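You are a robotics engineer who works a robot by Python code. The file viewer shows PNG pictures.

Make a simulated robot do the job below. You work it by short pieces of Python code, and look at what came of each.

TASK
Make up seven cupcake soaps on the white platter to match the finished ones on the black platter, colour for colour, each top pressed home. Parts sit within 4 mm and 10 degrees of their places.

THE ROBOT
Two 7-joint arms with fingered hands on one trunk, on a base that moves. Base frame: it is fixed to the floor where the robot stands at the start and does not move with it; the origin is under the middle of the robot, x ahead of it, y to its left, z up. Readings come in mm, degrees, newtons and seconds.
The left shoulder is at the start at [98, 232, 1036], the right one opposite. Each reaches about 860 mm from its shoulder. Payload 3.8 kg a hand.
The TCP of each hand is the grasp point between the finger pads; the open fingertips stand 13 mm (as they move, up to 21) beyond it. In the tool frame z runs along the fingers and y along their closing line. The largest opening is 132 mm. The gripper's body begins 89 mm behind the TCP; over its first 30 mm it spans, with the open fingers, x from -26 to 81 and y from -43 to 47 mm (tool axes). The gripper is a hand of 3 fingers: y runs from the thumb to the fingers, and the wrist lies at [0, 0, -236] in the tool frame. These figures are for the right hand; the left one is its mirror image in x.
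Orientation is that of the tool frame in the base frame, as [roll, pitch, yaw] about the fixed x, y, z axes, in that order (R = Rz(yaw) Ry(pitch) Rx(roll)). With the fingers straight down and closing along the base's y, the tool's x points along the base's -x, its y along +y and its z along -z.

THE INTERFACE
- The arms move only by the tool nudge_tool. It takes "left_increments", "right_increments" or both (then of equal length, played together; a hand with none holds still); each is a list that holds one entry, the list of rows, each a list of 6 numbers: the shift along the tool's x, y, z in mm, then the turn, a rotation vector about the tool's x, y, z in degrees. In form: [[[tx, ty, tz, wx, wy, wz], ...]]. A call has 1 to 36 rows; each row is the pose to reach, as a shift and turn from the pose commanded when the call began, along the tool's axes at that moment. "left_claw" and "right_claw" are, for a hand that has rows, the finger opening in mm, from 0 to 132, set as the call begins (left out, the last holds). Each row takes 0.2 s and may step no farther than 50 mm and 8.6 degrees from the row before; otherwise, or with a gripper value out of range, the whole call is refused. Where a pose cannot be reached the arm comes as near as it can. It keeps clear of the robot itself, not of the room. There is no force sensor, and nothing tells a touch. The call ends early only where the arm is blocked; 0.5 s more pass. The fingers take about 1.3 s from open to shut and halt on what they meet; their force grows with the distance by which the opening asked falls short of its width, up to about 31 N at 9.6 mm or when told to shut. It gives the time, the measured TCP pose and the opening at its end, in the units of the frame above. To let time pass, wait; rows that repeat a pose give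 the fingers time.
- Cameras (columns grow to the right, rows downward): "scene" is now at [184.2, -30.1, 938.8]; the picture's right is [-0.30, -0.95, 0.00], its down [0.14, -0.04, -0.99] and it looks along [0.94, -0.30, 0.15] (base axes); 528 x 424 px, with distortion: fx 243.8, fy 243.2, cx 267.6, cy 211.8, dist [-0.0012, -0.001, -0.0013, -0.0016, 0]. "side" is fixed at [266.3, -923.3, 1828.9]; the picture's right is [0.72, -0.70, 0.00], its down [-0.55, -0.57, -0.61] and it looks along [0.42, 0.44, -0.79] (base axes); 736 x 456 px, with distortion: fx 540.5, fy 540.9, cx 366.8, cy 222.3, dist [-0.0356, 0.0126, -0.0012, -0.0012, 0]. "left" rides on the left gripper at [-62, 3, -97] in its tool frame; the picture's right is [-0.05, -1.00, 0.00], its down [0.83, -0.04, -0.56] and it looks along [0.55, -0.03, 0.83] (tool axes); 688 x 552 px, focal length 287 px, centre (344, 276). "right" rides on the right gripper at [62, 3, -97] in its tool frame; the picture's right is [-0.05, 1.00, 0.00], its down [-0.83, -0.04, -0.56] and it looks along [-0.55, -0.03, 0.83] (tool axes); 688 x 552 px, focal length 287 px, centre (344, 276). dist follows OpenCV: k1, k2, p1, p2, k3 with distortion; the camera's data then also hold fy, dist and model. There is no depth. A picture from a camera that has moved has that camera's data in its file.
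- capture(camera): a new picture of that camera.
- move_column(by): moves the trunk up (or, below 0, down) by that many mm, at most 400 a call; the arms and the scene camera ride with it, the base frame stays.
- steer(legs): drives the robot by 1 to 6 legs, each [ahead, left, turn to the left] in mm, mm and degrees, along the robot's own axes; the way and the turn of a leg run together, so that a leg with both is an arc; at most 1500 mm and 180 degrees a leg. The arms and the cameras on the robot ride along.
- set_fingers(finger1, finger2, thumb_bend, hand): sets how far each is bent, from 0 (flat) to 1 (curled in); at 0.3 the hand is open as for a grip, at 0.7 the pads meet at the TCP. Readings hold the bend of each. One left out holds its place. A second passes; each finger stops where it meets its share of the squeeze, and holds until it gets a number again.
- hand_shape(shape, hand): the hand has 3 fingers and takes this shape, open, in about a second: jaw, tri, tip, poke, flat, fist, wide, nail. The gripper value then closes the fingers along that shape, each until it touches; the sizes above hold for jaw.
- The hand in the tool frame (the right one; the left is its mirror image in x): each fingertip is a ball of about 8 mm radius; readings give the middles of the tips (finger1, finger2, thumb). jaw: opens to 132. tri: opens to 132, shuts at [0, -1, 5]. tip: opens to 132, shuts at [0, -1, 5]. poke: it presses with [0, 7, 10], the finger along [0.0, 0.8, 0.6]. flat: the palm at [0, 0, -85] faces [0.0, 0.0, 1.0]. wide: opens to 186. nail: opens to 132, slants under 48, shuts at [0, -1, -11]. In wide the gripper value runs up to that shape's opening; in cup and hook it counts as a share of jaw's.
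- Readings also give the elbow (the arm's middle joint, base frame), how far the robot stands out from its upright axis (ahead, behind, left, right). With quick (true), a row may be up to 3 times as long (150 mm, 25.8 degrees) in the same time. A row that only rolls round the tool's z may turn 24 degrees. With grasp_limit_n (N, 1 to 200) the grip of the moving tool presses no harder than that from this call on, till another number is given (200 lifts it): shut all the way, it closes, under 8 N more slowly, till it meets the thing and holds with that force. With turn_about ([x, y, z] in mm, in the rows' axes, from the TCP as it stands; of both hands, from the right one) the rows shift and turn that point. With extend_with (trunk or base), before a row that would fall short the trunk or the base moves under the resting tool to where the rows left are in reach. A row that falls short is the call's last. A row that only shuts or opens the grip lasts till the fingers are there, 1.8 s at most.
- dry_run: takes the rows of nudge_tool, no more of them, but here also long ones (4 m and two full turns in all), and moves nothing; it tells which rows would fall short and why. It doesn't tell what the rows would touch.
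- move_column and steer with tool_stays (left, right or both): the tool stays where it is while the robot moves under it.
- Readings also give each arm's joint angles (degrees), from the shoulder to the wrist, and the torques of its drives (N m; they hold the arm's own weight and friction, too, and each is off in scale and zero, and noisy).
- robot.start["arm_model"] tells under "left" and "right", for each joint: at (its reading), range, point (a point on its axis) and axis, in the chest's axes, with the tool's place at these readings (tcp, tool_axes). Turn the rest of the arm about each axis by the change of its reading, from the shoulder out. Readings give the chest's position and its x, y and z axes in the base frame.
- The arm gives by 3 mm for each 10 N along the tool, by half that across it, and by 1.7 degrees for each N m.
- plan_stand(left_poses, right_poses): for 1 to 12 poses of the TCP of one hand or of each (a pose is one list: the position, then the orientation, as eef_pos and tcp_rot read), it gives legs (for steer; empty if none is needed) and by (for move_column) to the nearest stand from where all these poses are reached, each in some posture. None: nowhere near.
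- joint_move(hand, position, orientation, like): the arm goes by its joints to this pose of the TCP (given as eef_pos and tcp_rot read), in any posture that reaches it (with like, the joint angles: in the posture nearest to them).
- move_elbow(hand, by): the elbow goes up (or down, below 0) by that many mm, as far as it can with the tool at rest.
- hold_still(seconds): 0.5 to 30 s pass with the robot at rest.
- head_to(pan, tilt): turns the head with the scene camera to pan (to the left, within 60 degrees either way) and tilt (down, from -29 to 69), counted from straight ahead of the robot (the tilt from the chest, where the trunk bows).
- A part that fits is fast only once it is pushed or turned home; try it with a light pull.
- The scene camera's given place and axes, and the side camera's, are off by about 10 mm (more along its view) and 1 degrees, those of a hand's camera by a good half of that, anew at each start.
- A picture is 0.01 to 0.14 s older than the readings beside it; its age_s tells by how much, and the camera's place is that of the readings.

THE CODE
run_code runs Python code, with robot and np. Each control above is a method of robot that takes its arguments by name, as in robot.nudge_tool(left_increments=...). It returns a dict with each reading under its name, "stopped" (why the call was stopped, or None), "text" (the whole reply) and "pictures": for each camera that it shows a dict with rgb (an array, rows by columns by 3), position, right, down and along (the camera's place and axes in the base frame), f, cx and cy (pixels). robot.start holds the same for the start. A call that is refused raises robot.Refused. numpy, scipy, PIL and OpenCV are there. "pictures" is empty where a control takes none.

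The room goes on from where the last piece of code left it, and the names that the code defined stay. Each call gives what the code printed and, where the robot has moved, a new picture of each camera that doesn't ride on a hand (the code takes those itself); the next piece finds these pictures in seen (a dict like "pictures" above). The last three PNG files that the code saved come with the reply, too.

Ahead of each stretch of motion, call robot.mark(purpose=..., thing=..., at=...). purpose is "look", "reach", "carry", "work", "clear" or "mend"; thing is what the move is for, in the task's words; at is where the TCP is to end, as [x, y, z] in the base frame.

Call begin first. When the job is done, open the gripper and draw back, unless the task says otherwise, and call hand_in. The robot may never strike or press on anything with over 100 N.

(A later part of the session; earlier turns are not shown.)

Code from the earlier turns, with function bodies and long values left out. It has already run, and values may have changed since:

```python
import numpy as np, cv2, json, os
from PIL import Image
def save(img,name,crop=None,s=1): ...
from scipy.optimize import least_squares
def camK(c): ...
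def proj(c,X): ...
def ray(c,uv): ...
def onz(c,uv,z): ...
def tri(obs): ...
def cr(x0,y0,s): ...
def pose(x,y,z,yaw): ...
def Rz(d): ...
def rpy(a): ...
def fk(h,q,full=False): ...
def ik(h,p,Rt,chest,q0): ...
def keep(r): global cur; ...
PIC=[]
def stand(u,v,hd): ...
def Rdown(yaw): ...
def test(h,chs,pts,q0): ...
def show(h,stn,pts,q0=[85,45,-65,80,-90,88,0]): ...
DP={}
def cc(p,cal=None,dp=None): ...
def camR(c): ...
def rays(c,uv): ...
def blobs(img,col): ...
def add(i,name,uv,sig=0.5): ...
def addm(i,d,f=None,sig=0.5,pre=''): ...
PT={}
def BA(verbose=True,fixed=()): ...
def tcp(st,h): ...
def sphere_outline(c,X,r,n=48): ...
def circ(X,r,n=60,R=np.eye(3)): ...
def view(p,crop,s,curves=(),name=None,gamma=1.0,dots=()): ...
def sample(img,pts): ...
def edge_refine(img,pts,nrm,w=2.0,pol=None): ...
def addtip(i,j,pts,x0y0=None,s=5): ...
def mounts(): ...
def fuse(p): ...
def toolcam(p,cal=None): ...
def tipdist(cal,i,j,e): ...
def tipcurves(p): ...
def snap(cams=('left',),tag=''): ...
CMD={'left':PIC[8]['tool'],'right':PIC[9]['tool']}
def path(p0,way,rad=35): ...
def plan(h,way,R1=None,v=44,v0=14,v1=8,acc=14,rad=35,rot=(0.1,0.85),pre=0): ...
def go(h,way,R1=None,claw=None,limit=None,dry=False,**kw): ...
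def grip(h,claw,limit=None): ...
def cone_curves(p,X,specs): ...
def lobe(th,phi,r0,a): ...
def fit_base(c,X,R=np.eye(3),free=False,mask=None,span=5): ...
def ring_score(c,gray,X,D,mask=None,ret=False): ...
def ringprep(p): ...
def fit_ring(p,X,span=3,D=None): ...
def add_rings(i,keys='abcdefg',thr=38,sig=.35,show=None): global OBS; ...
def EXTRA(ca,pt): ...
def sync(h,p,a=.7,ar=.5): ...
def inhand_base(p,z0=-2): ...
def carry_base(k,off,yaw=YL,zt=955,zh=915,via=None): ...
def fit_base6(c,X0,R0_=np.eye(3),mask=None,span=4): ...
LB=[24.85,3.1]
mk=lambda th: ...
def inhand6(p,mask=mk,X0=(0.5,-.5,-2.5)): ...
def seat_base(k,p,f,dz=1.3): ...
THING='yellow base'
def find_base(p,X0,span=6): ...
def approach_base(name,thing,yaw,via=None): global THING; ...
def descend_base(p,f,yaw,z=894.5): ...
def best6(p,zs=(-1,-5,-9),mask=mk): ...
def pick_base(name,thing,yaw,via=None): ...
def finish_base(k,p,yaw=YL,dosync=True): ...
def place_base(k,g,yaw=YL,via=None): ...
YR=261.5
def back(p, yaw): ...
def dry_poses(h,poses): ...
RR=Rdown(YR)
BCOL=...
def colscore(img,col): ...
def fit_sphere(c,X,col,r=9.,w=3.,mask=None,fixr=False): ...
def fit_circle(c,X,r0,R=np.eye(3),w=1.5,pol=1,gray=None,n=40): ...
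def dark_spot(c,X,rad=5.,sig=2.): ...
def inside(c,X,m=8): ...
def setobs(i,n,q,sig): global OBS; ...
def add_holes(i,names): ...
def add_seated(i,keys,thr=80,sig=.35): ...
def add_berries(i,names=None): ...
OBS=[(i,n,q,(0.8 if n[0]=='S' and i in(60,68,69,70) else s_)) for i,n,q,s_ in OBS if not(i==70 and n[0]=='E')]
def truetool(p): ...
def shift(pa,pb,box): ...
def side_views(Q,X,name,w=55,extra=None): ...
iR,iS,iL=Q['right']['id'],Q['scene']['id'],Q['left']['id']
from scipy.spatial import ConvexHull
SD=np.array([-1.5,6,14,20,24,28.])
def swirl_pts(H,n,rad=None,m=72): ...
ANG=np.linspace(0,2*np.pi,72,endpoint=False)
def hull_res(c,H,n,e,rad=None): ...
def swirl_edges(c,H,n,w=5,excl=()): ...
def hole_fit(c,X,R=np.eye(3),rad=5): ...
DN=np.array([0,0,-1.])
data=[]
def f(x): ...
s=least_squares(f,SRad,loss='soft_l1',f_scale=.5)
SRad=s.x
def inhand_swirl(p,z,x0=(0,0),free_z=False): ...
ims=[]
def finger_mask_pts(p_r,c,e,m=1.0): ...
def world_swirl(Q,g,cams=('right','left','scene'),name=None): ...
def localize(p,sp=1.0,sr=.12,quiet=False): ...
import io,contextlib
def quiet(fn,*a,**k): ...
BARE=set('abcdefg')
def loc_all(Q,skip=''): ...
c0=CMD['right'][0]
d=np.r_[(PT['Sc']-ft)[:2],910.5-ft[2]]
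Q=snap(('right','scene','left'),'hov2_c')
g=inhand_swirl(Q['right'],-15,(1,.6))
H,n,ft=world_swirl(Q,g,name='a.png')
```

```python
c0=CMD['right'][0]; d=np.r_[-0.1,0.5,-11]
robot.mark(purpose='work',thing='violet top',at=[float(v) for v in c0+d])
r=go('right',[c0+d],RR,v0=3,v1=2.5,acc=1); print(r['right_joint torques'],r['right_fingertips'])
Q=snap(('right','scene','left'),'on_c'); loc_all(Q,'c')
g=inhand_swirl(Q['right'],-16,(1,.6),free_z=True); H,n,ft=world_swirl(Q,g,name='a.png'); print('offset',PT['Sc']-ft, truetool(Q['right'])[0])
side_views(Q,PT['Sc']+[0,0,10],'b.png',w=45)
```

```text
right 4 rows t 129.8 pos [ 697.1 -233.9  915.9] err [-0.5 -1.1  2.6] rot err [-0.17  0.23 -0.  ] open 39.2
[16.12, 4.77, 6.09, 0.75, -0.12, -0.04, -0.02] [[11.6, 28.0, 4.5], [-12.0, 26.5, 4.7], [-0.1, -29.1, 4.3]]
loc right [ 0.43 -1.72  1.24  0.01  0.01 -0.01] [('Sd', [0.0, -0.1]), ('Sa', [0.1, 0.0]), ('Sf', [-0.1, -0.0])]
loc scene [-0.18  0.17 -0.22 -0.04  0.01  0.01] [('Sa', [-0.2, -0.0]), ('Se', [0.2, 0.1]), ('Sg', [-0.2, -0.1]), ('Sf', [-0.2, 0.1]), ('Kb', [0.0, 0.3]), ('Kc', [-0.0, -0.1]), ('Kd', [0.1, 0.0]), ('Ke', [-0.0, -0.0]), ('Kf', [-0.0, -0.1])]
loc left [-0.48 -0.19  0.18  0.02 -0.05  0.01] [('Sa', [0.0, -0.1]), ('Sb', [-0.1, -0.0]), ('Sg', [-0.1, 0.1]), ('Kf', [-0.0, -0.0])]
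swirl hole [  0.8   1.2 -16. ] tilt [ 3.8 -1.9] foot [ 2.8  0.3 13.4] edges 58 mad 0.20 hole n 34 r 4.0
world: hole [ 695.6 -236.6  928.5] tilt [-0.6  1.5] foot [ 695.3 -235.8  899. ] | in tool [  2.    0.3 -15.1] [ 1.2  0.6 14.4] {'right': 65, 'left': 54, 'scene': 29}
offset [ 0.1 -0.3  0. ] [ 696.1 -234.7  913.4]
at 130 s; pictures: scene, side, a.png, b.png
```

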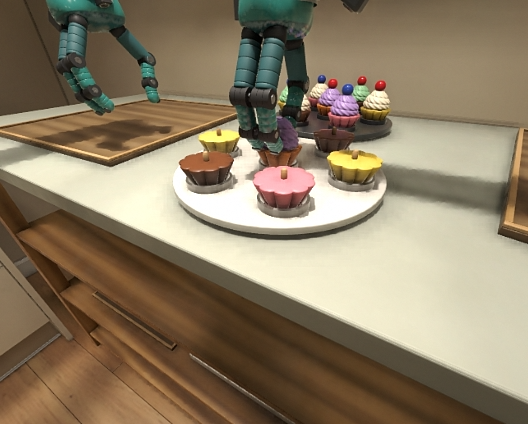

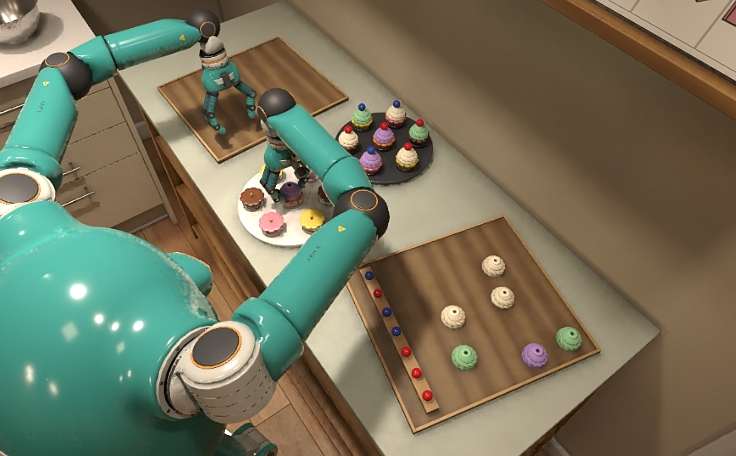

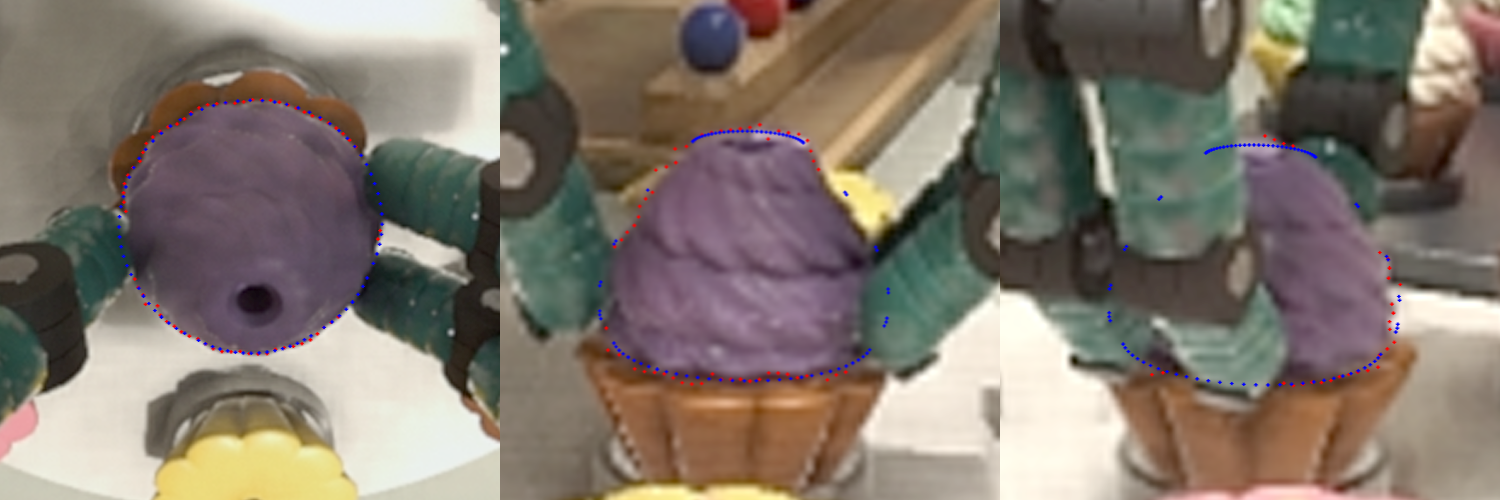

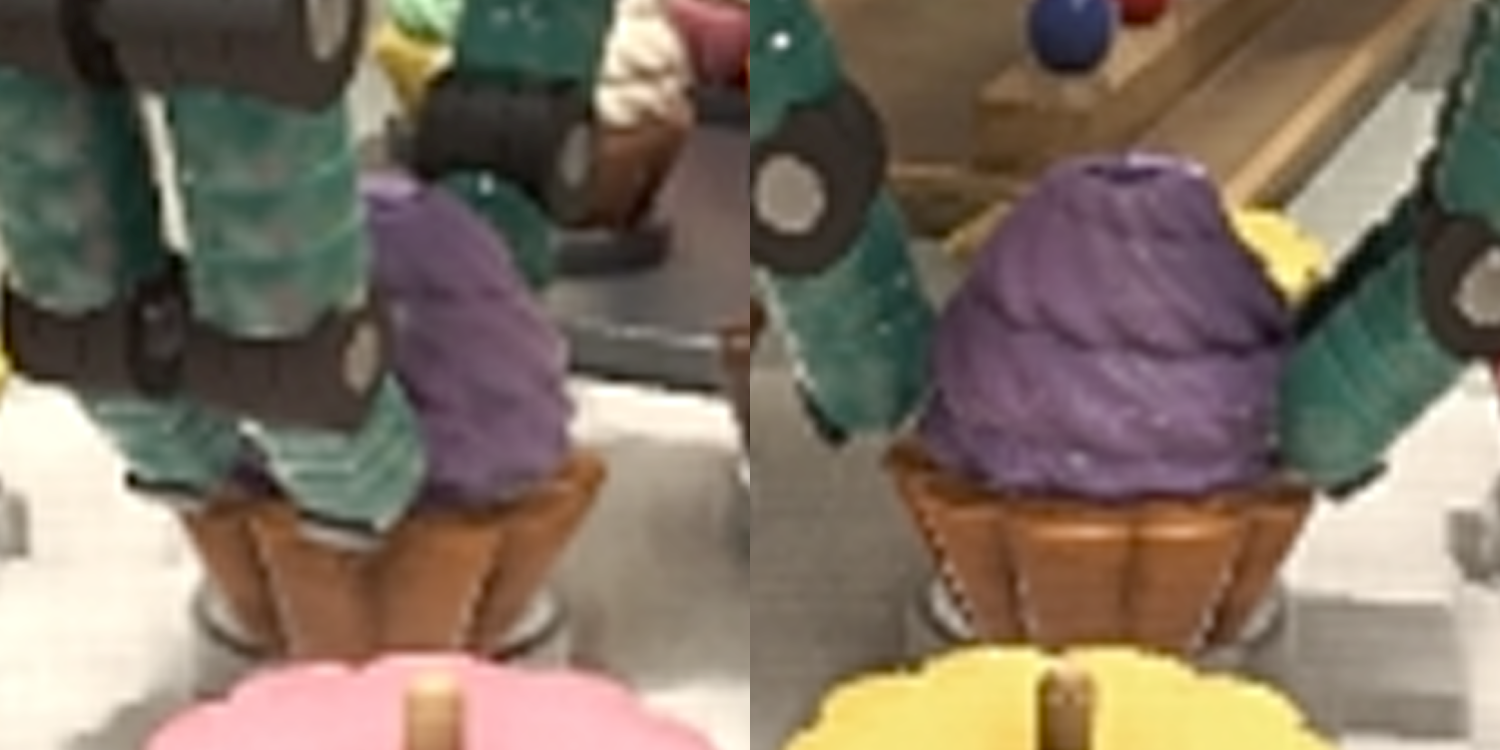

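```python
Q_on=Q; c0=CMD['right'][0]; d=np.r_[0,0,-4.]
robot.mark(purpose='work',thing='violet top',at=[float(v) for v in c0+d])
r=go('right',[c0+d],RR,claw=0,limit=20,v0=1.5,v1=1.5,acc=.3); print(r['right_joint torques'],r['right_fingertips'])
Q=snap(('right','scene','left'),'press_c'); loc_all(Q,'c')
g=inhand_swirl(Q['right'],-16,(1,.6),free_z=True); H,n,ft=world_swirl(Q,g,name='a.png'); print('offset',PT['Sc']-ft, truetool(Q['right'])[0])
side_views(Q,PT['Sc']+[0,0,10],'b.png',w=45)
q=proj(cc(Q['left']),PT['Sc']+[0,0,22])[0].astype(int); print('top shift',np.round(shift(Q_on['left'],Q['left'],(q[0]-13,q[1]-12,q[0]+13,q[1]+8))*100))
q=proj(cc(Q['left']),PT['Sc']+[0,27,-8])[0].astype(int); print('base shift',np.round(shift(Q_on['left'],Q['left'],(q[0]-20,q[1]-8,q[0]+20,q[1]+7))*100))
```

```text
right 3 rows t 130.9 pos [ 696.5 -234.3  913.1] err [-1.1 -1.5  3.8] rot err [-0.07  0.21 -0.  ] open 38.4
[13.87, 3.63, 4.79, 0.76, 0.07, -0.09, -0.04] [[12.0, 27.6, 4.3], [-12.3, 26.1, 4.3], [-0.7, -27.4, 4.0]]
loc right [ 0.21 -0.35  0.67 -0.    0.02 -0.02] [('Sd', [0.1, 0.0]), ('Sa', [-0.1, 0.0]), ('Sf', [-0.0, -0.1])]
loc scene [-0.12  0.1  -0.15 -0.04  0.01  0.01] [('Se', [0.2, 0.1]), ('Sg', [-0.2, -0.1]), ('Sf', [-0.1, -0.0]), ('Kb', [0.0, 0.1]), ('Kc', [-0.0, -0.1]), ('Kd', [0.0, 0.1]), ('Ke', [0.0, -0.1]), ('Kf', [-0.0, -0.0])]
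loc left [-0.46 -0.17  0.11  0.02 -0.05  0.  ] [('Sa', [-0.1, -0.1]), ('Sb', [0.1, -0.1]), ('Sg', [-0.2, 0.1]), ('Kf', [-0.0, -0.0])]
swirl hole [  0.7   1.6 -16.8] tilt [ 5.3 -3.1] foot [ 3.4 -0.  12.5] edges 55 mad 0.20 hole n 0 r 0.0
world: hole [ 696.1 -236.5  927.9] tilt [-2.1  1.4] foot [ 695.  -235.8  898.4] | in tool [  2.1  -0.1 -15.9] [ 1.5  1.  13.6] {'right': 61, 'left': 57, 'scene': 25}
offset [ 0.4 -0.3  0.6] [ 696.2 -234.5  912. ]
top shift [-15. -50.]
base shift [21. 18.]
at 131 s; pictures: scene, side, a.png, b.png
```

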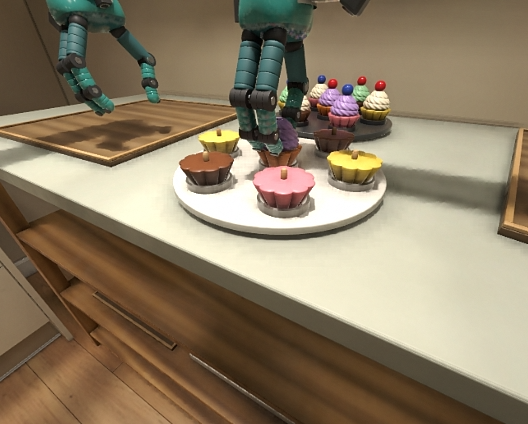

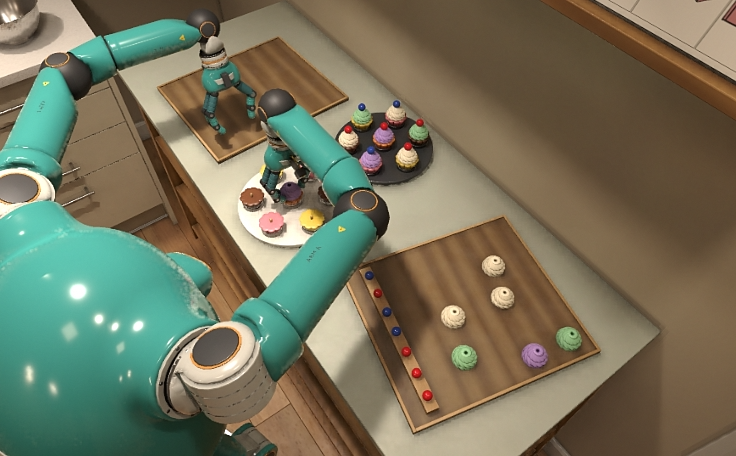

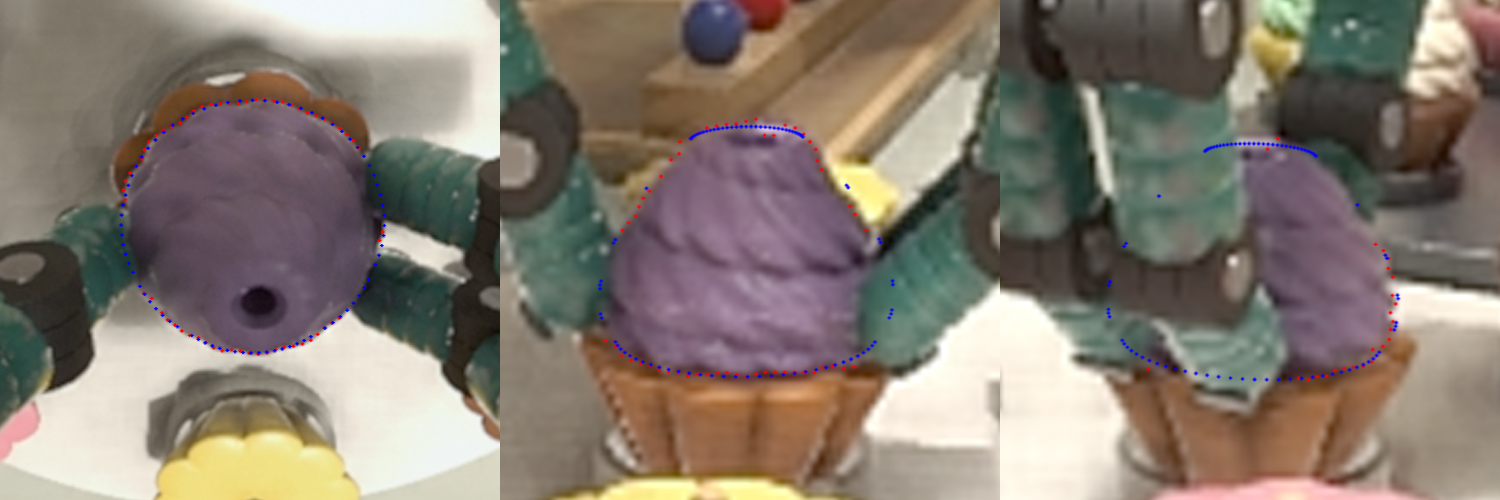

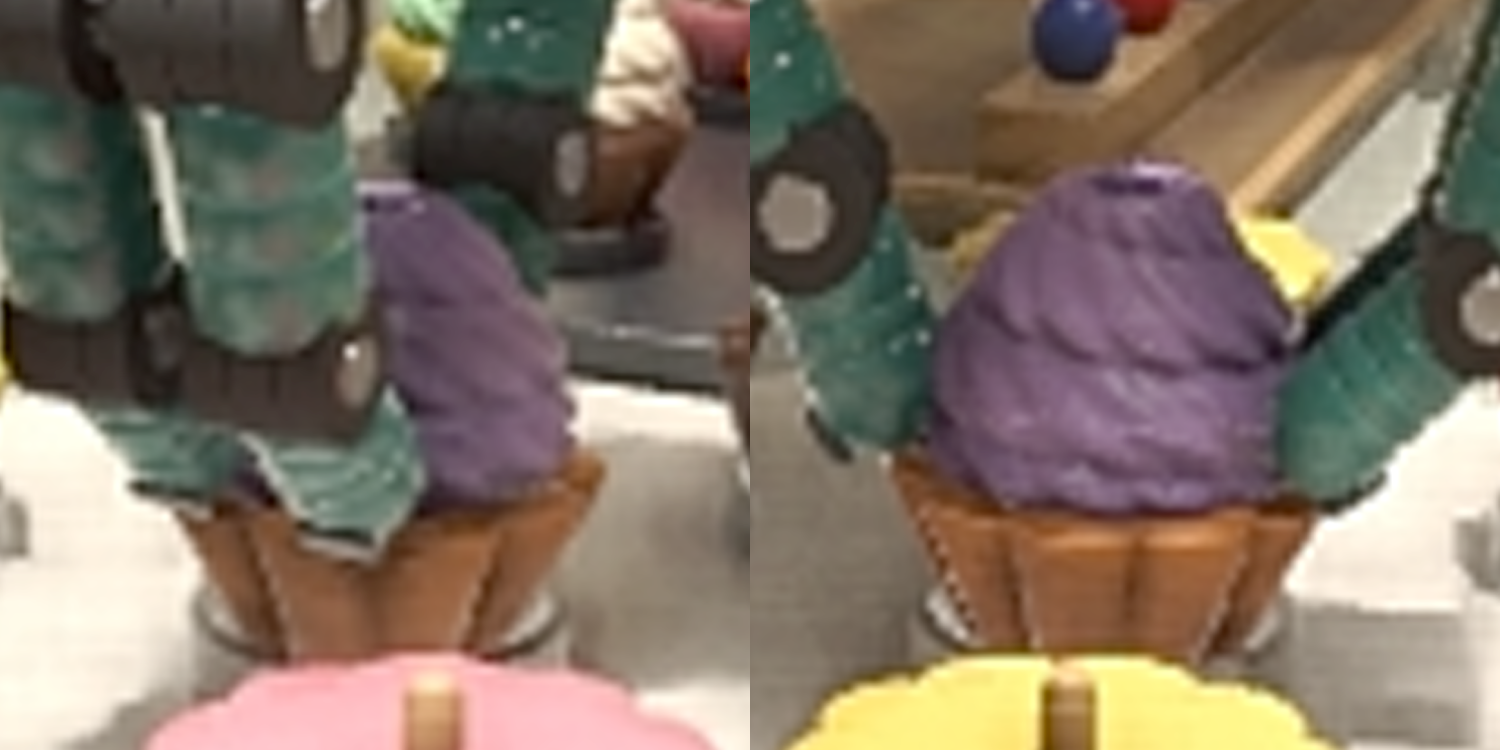

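```python
Q_pr=Q; c0=CMD['right'][0]; d=np.r_[0,0,7.5]
robot.mark(purpose='work',thing='violet top',at=[float(v) for v in c0+d])
r=go('right',[c0+d],RR,claw=0,limit=12,v0=3,v1=2,acc=.5); print(r['right_joint torques'],r['right_fingertips'])
Q=snap(('right','scene','left'),'pull_c'); loc_all(Q,'c')
g=inhand_swirl(Q['right'],-16,(1,.6),free_z=True); H,n,ft=world_swirl(Q,g); print('offset',PT['Sc']-ft, truetool(Q['right'])[0])
side_views(Q,PT['Sc']+[0,0,10],'b.png',w=45)
```

```text
right 3 rows t 131.8 pos [ 695.9 -235.   917.6] err [-1.7 -2.2  0.8] rot err [-0.18  0.13 -0.  ] open 38.4
[17.83, 4.73, 6.59, 1.03, 0.01, 0.15, 0.03] [[12.3, 28.6, 5.0], [-11.4, 26.8, 3.9], [-0.5, -29.6, 3.9]]
loc right [-0.38 -0.37  1.08 -0.01 -0.02  0.02] [('Sd', [0.1, -0.0]), ('Sa', [-0.1, 0.0]), ('Sf', [-0.0, -0.0])]
loc scene [-0.27  0.2  -0.32 -0.04  0.01  0.01] [('Sa', [-0.5, -0.1]), ('Se', [0.2, 0.2]), ('Sg', [-0.1, 0.0]), ('Sf', [-0.1, 0.0]), ('Kb', [0.0, 0.3]), ('Kc', [0.0, -0.1]), ('Kd', [0.1, 0.0]), ('Ke', [-0.0, -0.1]), ('Kf', [-0.0, -0.1])]
loc left [-0.28 -0.12  0.16  0.02 -0.03  0.01] [('Sa', [-0.0, -0.0]), ('Sb', [-0.0, -0.1]), ('Kf', [-0.0, -0.0])]
swirl hole [  0.8   1.4 -16. ] tilt [ 4.4 -2.6] foot [ 3.   0.1 13.4] edges 58 mad 0.22 hole n 30 r 3.8
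world: hole [ 696.3 -237.   931.8] tilt [-2.   1.9] foot [ 695.2 -236.   902.3] | in tool [  2.4  -0.3 -15.5] [ 1.5  0.8 14. ] {'right': 65, 'left': 52, 'scene': 29}
offset [ 0.2 -0.1 -3.3] [ 696.3 -234.6  916.3]
at 132 s; pictures: scene, side, b.png
```

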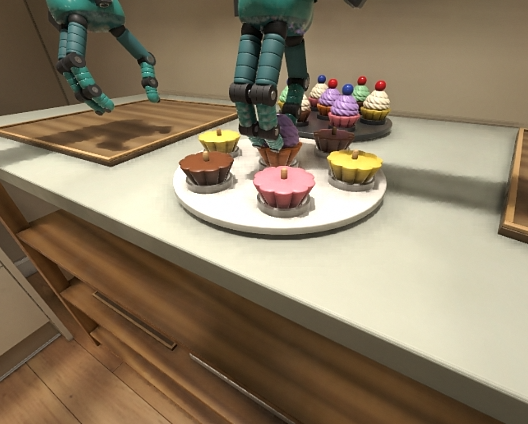

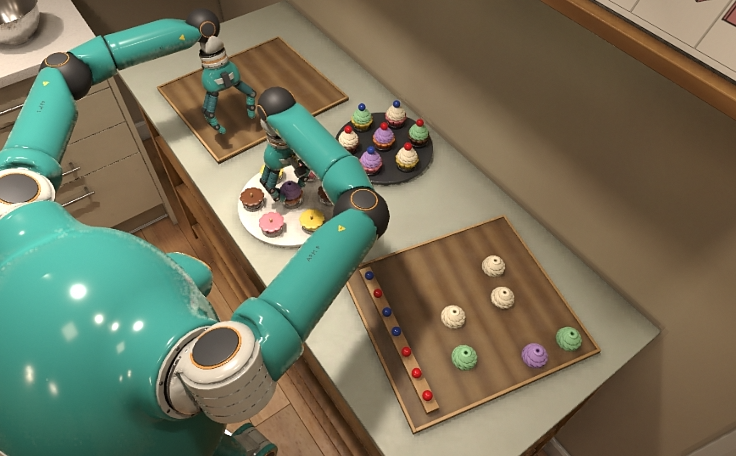

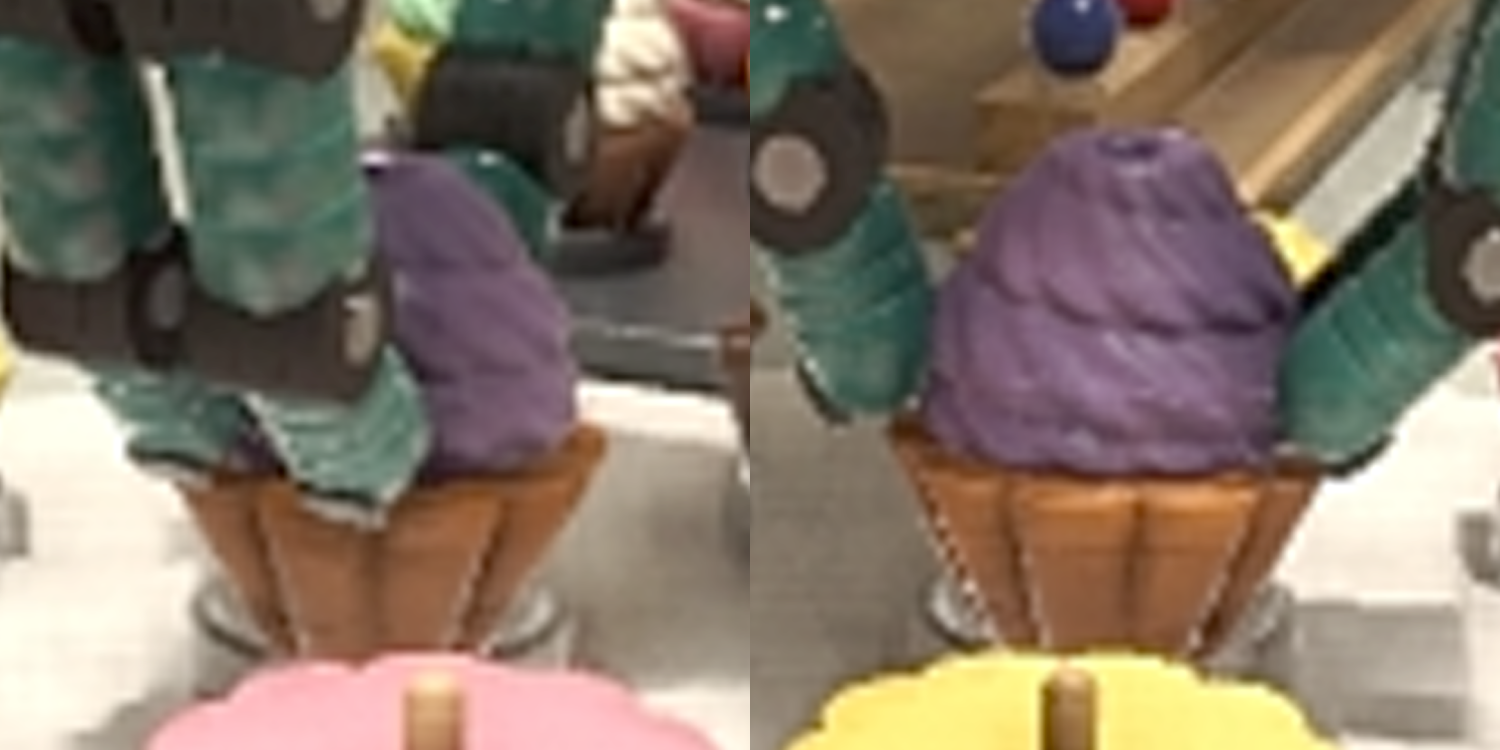

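```python
c0=CMD['right'][0]; d=np.r_[-.4,0,-6.]
robot.mark(purpose='work',thing='violet top',at=[float(v) for v in c0+d])
r=go('right',[c0+d],RR,v0=3,v1=2,acc=.5)
robot.mark(purpose='clear',thing='violet top',at=[float(v) for v in c0+d])
r=grip('right',64)
Q=snap(('right','scene','left'),'rel_sw_c'); loc_all(Q,'c')
g=inhand_swirl(Q['right'],-16,(1,.6),free_z=True); H,n,ft=world_swirl(Q,g,name='a.png'); print('offset',PT['Sc']-ft, truetool(Q['right'])[0])
side_views(Q,PT['Sc']+[0,0,10],'b.png',w=45)
TOP={'c':H}; BARE.discard('c')
# the finished ones, by the same model
for i,k in ((iR,'g'),(68,'e'),(68,'f'),(10,'g'),(10,'f'),(10,'a'),(Q['scene']['id'],'f'),(Q['scene']['id'],'e'),(Q['left']['id'],'f')):
    c=cc(PIC[i]); K=PT['K'+k]; H0=np.r_[K[:2],928.]
    if not inside(c,H0-[0,0,15],25): continue
    e=swirl_edges(c,H0,DN,2); e=e[np.linalg.norm(np.cross(rays(c,e),K-c['position']),axis=1)>10]
    s=least_squares(lambda x:hull_res(c,np.r_[K[:2],x[0]],DN,e),[928.],loss='cauchy',f_scale=.4); print(i,k,round(s.x[0],1),len(e))
```

```text
right 3 rows t 132.9 pos [ 696.4 -233.2  913.7] err [-0.8 -0.4  2.9] rot err [-0.08  0.11 -0.1 ] open 38.8
grip t 134.1 open 63.3 tips [[11.5, 39.2, 5.0], [-11.4, 38.9, 6.0], [0.6, -41.0, 4.0]] err [-0.5 -1.2  1.7]
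loc right [ 0.25 -1.    1.01 -0.    0.02 -0.03] [('Sd', [0.1, -0.0]), ('Sa', [0.0, 0.0]), ('Sf', [-0.1, -0.1])]
loc scene [-0.22  0.17 -0.21 -0.04  0.02  0.01] [('Se', [0.3, 0.2]), ('Sg', [-0.3, -0.0]), ('Sf', [-0.2, 0.0]), ('Kb', [0.0, 0.2]), ('Kc', [0.0, -0.1]), ('Kd', [0.1, 0.0]), ('Ke', [-0.0, -0.1]), ('Kf', [-0.0, -0.0])]
loc left [-0.51  0.04  0.18  0.01 -0.06  0.01] [('Sa', [-0.0, -0.1]), ('Sb', [0.0, -0.0]), ('Sg', [-0.1, 0.2]), ('Kf', [-0.0, -0.0])]
swirl hole [  1.6   0.1 -17.7] tilt [ 1.8 -0.5] foot [ 2.6 -0.2 11.8] edges 88 mad 0.21 hole n 40 r 2.9
world: hole [ 696.5 -236.7  928.1] tilt [-2.2  1.2] foot [ 695.3 -236.1  898.7] | in tool [  2.4  -0.9 -17.5] [ 1.9  0.1 12. ] {'right': 89, 'left': 75, 'scene': 34}
offset [0.1 0.  0.4] [ 695.8 -234.2  910.7]
79 g 928.6 65
68 e 929.0 77
68 f 929.3 76
10 g 928.8 68
10 f 928.3 73
10 a 930.1 77
95 f 930.0 71
95 e 929.6 76
96 f 928.2 77
at 134 s; pictures: scene, side, a.png, b.png
```

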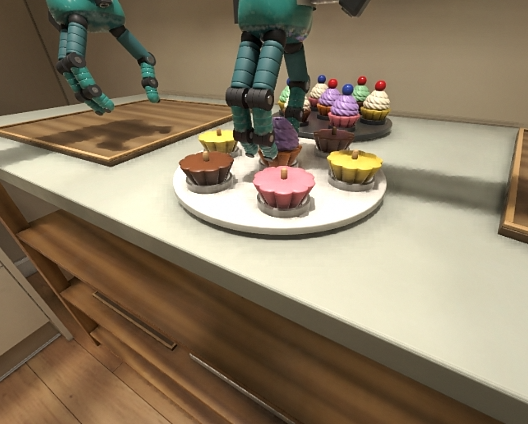

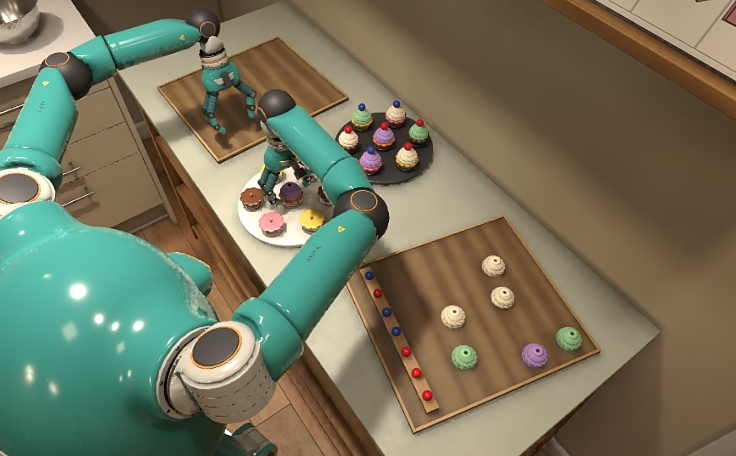

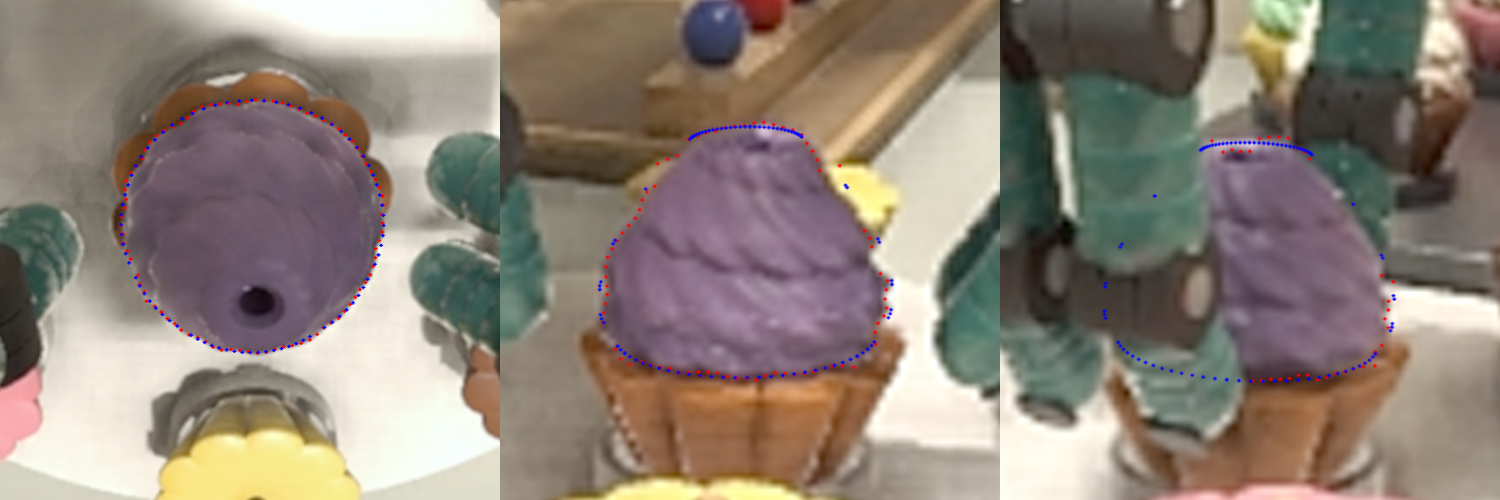

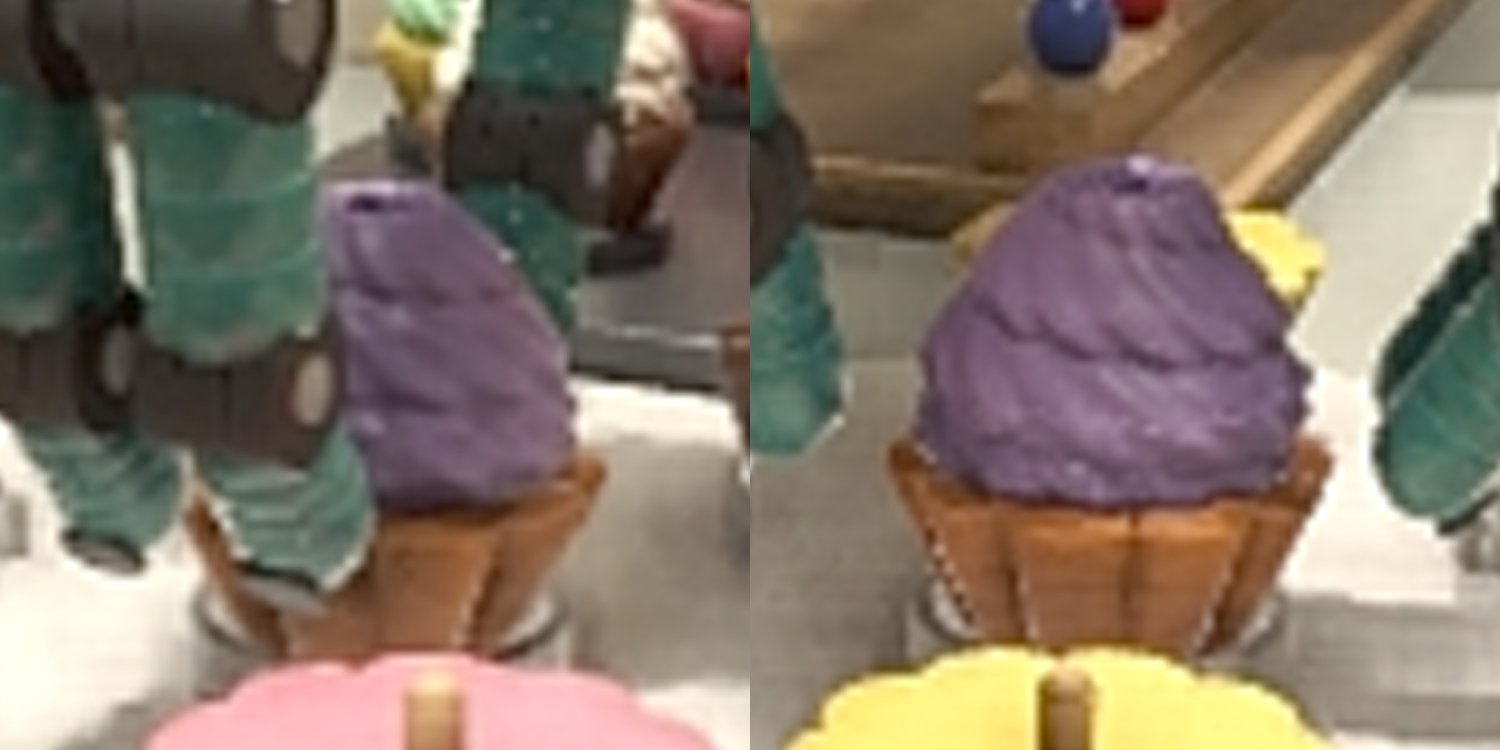

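```python
def record_hole(k,Q):
    c=cc(Q['right']); h=hole_fit(c,np.r_[PT['S'+k][:2],927.5]); PT['H'+k]=h['X']; print('hole',k,h['X'],'vs peg',(h['X']-PT['S'+k])[:2],h['n'],round(h['r'],1))
record_hole('c',Q)
def swirl_on_board(p,X0):
    c=cc(p); H=np.r_[X0[:2],898.3]
    for w in (7,3):
        e=swirl_edges(c,H,DN,w); e=e[finger_mask_pts(p,c,e)]
        s=least_squares(lambda x:hull_res(c,np.r_[x,898.3],DN,e),H[:2],loss='cauchy',f_scale=.8); H=np.r_[s.x,898.3]
    mad=np.median(np.abs(s.fun)); print('on board',H,'vs',np.array(X0)[:2],'edges',len(e),'mad %.2f'%mad)
    uv=proj(c,swirl_pts(H,DN)); return dict(H=H,mad=mad,ne=len(e),cu=[e,uv[ConvexHull(uv).vertices]])
def pick_swirl(name,thing,yaw=YR,via=None):
    global THING; THING=thing; R1=Rdown(yaw)
    X=PT['W'+name]; p0=CMD['right'][0]
    robot.mark(purpose='reach',thing=thing,at=[float(X[0]),float(X[1]),882.5])
    r=go('right',[[p0[0],p0[1],968]]+(via or [])+[[X[0],X[1],950],[X[0],X[1],923]],R1,claw=67,rad=22,v0=14,v1=9,rot=(.2,.85)); assert not r['stopped']
    p=snap(('right',),'hover'+name)['right']; f=swirl_on_board(p,X)
    i1=view(p,(200,100,520,380),1.6,f['cu'],gamma=.75); save(i1,'a.png')
    assert f['mad']<1.0 and f['ne']>50 and np.linalg.norm(f['H'][:2]-X[:2])<5
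    # vision fixes the hand relative to the top; the known top position fixes the hand
    t=p['tool'][0]+0.5*np.r_[(X-f['H'])[:2],0]; Xt=0.5*(X+f['H'])
    c0,R0_=CMD['right']; CMD['right']=(c0+np.array([.8,.8,.5])*(t-c0),R0_); sync('right',p,0,.4)
    r=go('right',[[Xt[0],Xt[1],908],[Xt[0],Xt[1],882.5]],R1,rad=10,v0=10,acc=6,v1=6)
    p=snap(('right',),'at'+name)['right']; g=inhand_swirl(p,-15.5,free_z=True)
    i2=view(p,(200,100,520,380),1.6,g['cu'],gamma=.75); save(np.hstack([i1,i2]),'a.png')
    assert g['mad']<.5 and np.abs(g['foot'][:2]).max()<3.5 and -18<g['H'][2]<-13.3
    r=grip('right',0,11); p=snap(('right',),'grip'+name)['right']; g=inhand_swirl(p,g['H'][2],free_z=True)
    save(np.hstack([i1,i2,view(p,(200,100,520,380),1.6,g['cu'],gamma=.75)]),'a.png')
    assert 36<r['right_opening']<45
    return g
sync('right',Q['right'],.4)
g=pick_swirl('C3','cream top')
```

```text
hole c [ 695.6 -235.2  927.5] vs peg [0.2 0.9] 40 2.9
right 15 rows t 137.4 pos [ 734.4 -688.4  922.9] err [-0.5 -0.1 -0.1] rot err [-0.07  0.21 -0.  ] open 65.9
on board [ 735.2 -688.4  898.3] vs [ 734.9 -688.3] edges 87 mad 0.50
right 4 rows t 138.6 pos [ 735.9 -689.1  882.6] err [ 0.8 -0.8  0.1] rot err [-0.03 -0.2  -0.1 ] open 65.9
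swirl hole [ -1.2   1.6 -14.4] tilt [ 1.2 -0.3] foot [-0.6  1.5 15.1] edges 87 mad 0.20 hole n 40 r 2.9
grip t 140.1 open 38.9 tips [[12.9, 27.5, 4.8], [-12.1, 28.9, 6.5], [0.3, -28.7, 3.0]] err [ 0.9 -0.9  0.3]
swirl hole [ -0.8   1.3 -14.8] tilt [0.7 0.5] foot [-0.4  1.5 14.7] edges 59 mad 0.20 hole n 40 r 2.9
at 140 s; pictures: scene, side, a.png
```

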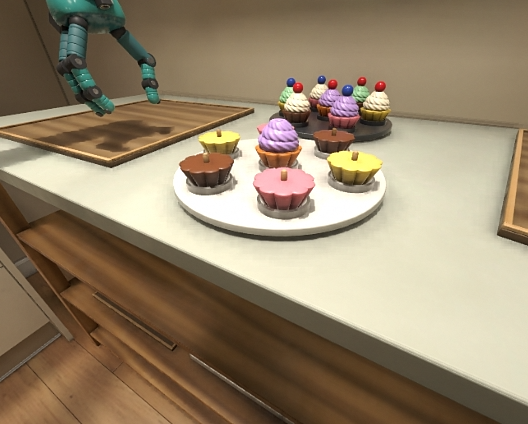

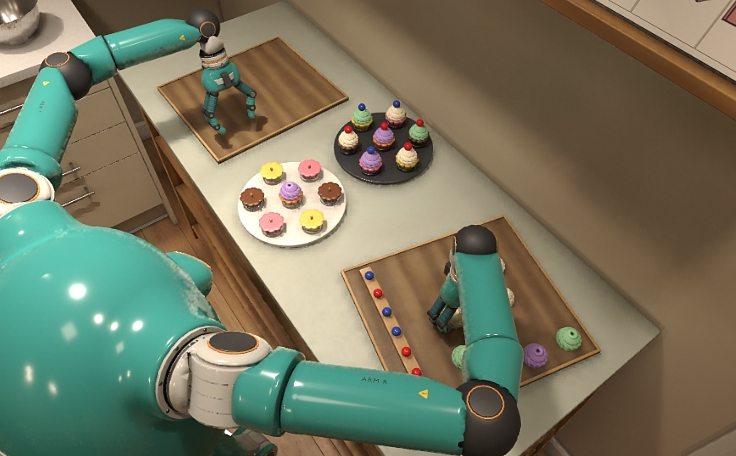

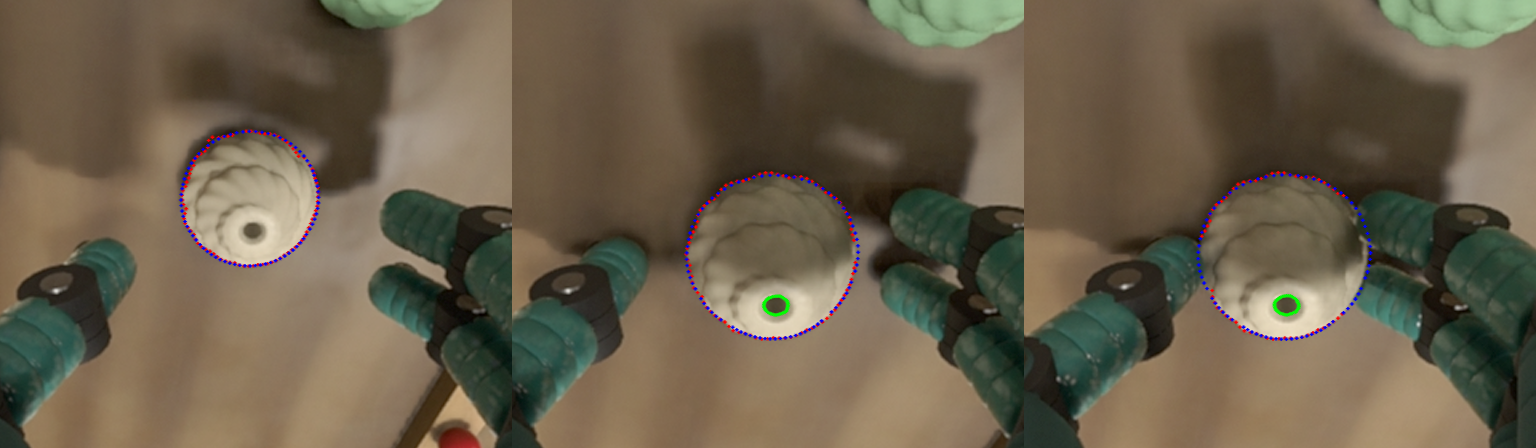

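```python
PHI={}
for p in PIC:
    if p['tag'] in['rel_'+k for k in 'abcdefg']: k=p['tag'][-1]; PHI[k]=np.radians(fit_base(cc(p),PT['S'+k],span=1.5)['phi'])
def partial_base(p,k,occl):
    """fit the visible lobes of seated base k; occl = list of (H,n) tops that hide it"""
    c=cc(p); X=PT['S'+k].copy(); th=np.linspace(0,2*np.pi,200,endpoint=False); phi=PHI[k]
    f_=c['rgb'].astype(float)+8; L=np.log(f_); img=np.concatenate([(L-L.mean(2,keepdims=True))*200,L.mean(2,keepdims=True)*70],2)
    for w in (5,2.5,1.5):
        o3=X+lobe(th,phi,*LB)[:,None]*np.c_[np.cos(th),np.sin(th),0*th]; o=proj(c,o3); nr=proj(c,o3+np.c_[np.cos(th),np.sin(th),0*th]*.5)-o; nr/=np.linalg.norm(nr,axis=1)[:,None]
        ok=finger_mask_pts(p,c,o,2.5)&(o[:,0]>6)&(o[:,0]<680)&(o[:,1]>6)&(o[:,1]<505)&(np.abs(np.cos(5*(th-phi)))>.3)
        for H,n in occl: ok&=hull_res(c,H,n,o)>w+2
        if ok.sum()<14: return None
        e,s_=edge_refine(img,o[ok],nr[ok],w); e=e[s_>3]
        if len(e)<12: return None
        d=rays(c,e); P3=c['position']+d*((X[2]-c['position'][2])/d[:,2])[:,None]
        def f(x): v=P3[:,:2]-x[:2]; return np.r_[np.linalg.norm(v,axis=1)-lobe(np.arctan2(v[:,1],v[:,0]),x[2],*LB),(x[2]-PHI[k])/.05]
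        s=least_squares(f,[*X[:2],phi],loss='cauchy',f_scale=.3,x_scale=[1,1,.04]); X[:2]=s.x[:2]; phi=s.x[2]
    return dict(X=X,n=int((np.abs(s.fun)<.4).sum()),N=len(e),uv=e)
def loc_right(p,k,g,held=True):
    i=p['id']; DP[i]=np.zeros(6); cu=[]
    for it in range(2):
        t,R=truetool(p); occl=[(np.r_[PT['S'+j][:2],928.3],DN) for j in 'abcdefg' if j not in BARE]+([(t+R@g['H'],R@g['n'])] if held else [])
        c=cc(p); cu=[]; info=[]
        for j in 'abcdefg':
            if not inside(c,PT['S'+j],-20): continue
            f=partial_base(p,j,occl)
            if f and f['n']>=22 and f['n']>.65*f['N']: setobs(i,'S'+j,proj(c,f['X'])[0],.35 if f['n']>60 else .6); cu.append(f['uv']); info.append((j,f['n'],f['N']))
        localize(p,quiet=it==0)
    print(info); return cu
def loc_sides(Q,k):
    for cam in ('scene','left'):
        p=Q[cam]; keys=[s_ for s_ in BARE if s_!=k]
        quiet(add_seated,p['id'],keys,78,.8); quiet(add_berries,p['id'],[n for n in BCOL if n[0]=='K'] if cam=='scene' else ['Kf'])
        localize(p,quiet=True)
def carry_swirl(k,g,via=None,yaw=YR):
    R1=Rdown(yaw); p0=CMD['right'][0]; X=PT['S'+k]-R1@np.r_[g['foot'][:2],0]; zh=914+g['foot'][2]
    robot.mark(purpose='carry',thing=THING,at=[float(X[0]),float(X[1]),913.])
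    r=go('right',[[p0[0],p0[1],955]]+(via or [])+[[X[0],X[1],962],[X[0],X[1],zh]],R1,rad=22,v0=9,v1=6,acc=11,rot=(.15,.8)); assert not r['stopped']
    return measure_swirl(k,g,'hov_')
def measure_swirl(k,g,tag,cams=('right','left','scene')):
    Q=snap(('right','scene','left'),tag+k); g=inhand_swirl(Q['right'],g['H'][2],g['H'][:2],free_z=True)
    cu=loc_right(Q['right'],k,g); loc_sides(Q,k); t,R=truetool(Q['right'])
    print('right only: foot',t+R@g['foot'],'offset',PT['S'+k]-(t+R@g['foot']),'tool',t)
    H,n,ft=world_swirl(Q,g,cams,name='b.png'); print('offset',PT['S'+k]-ft)
    view(Q['right'],(60,40,640,420),1.9,[np.vstack(cu) if cu else np.zeros((1,2))]+g['cu'],'a.png',gamma=.75)
    return Q,g,ft,t+R@g['foot']
Q,g,ft,ft1=carry_swirl('e',g)
```

```text
right 14 rows t 143.4 pos [ 684.1 -325.1  929.4] err [-0.2 -1.3  0.7] rot err [-0.03 -0.2  -0.1 ] open 39.2
swirl hole [ -1.    1.  -15.5] tilt [2.3 1.8] foot [ 0.2  1.9 13.9] edges 58 mad 0.26 hole n 40 r 2.9
loc right [-0.36 -0.45 -0.1  -0.03 -0.01  0.02] [('Sa', [0.0, 0.0]), ('Sb', [0.5, 0.0]), ('Sc', [0.2, -0.4]), ('Sd', [-0.4, 0.7]), ('Se', [0.0, -0.5]), ('Sg', [-0.6, 0.5])]
[('a', 113, 146), ('b', 97, 132), ('c', 49, 69), ('d', 41, 61), ('e', 65, 67), ('g', 72, 108)]
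right only: foot [ 682.4 -325.3  915. ] offset [  0.5   2.2 -16. ] tool [ 684.3 -325.5  929. ]
world: hole [ 683.1 -324.1  943.6] tilt [-0.7 -1.7] foot [ 682.7 -325.   914.2] | in tool [ -1.2   1.3 -14.7] [-0.2  1.6 14.8] {'right': 61, 'left': 55, 'scene': 10}
offset [  0.2   1.8 -15.1]
at 143 s; pictures: scene, side, b.png, a.png
```

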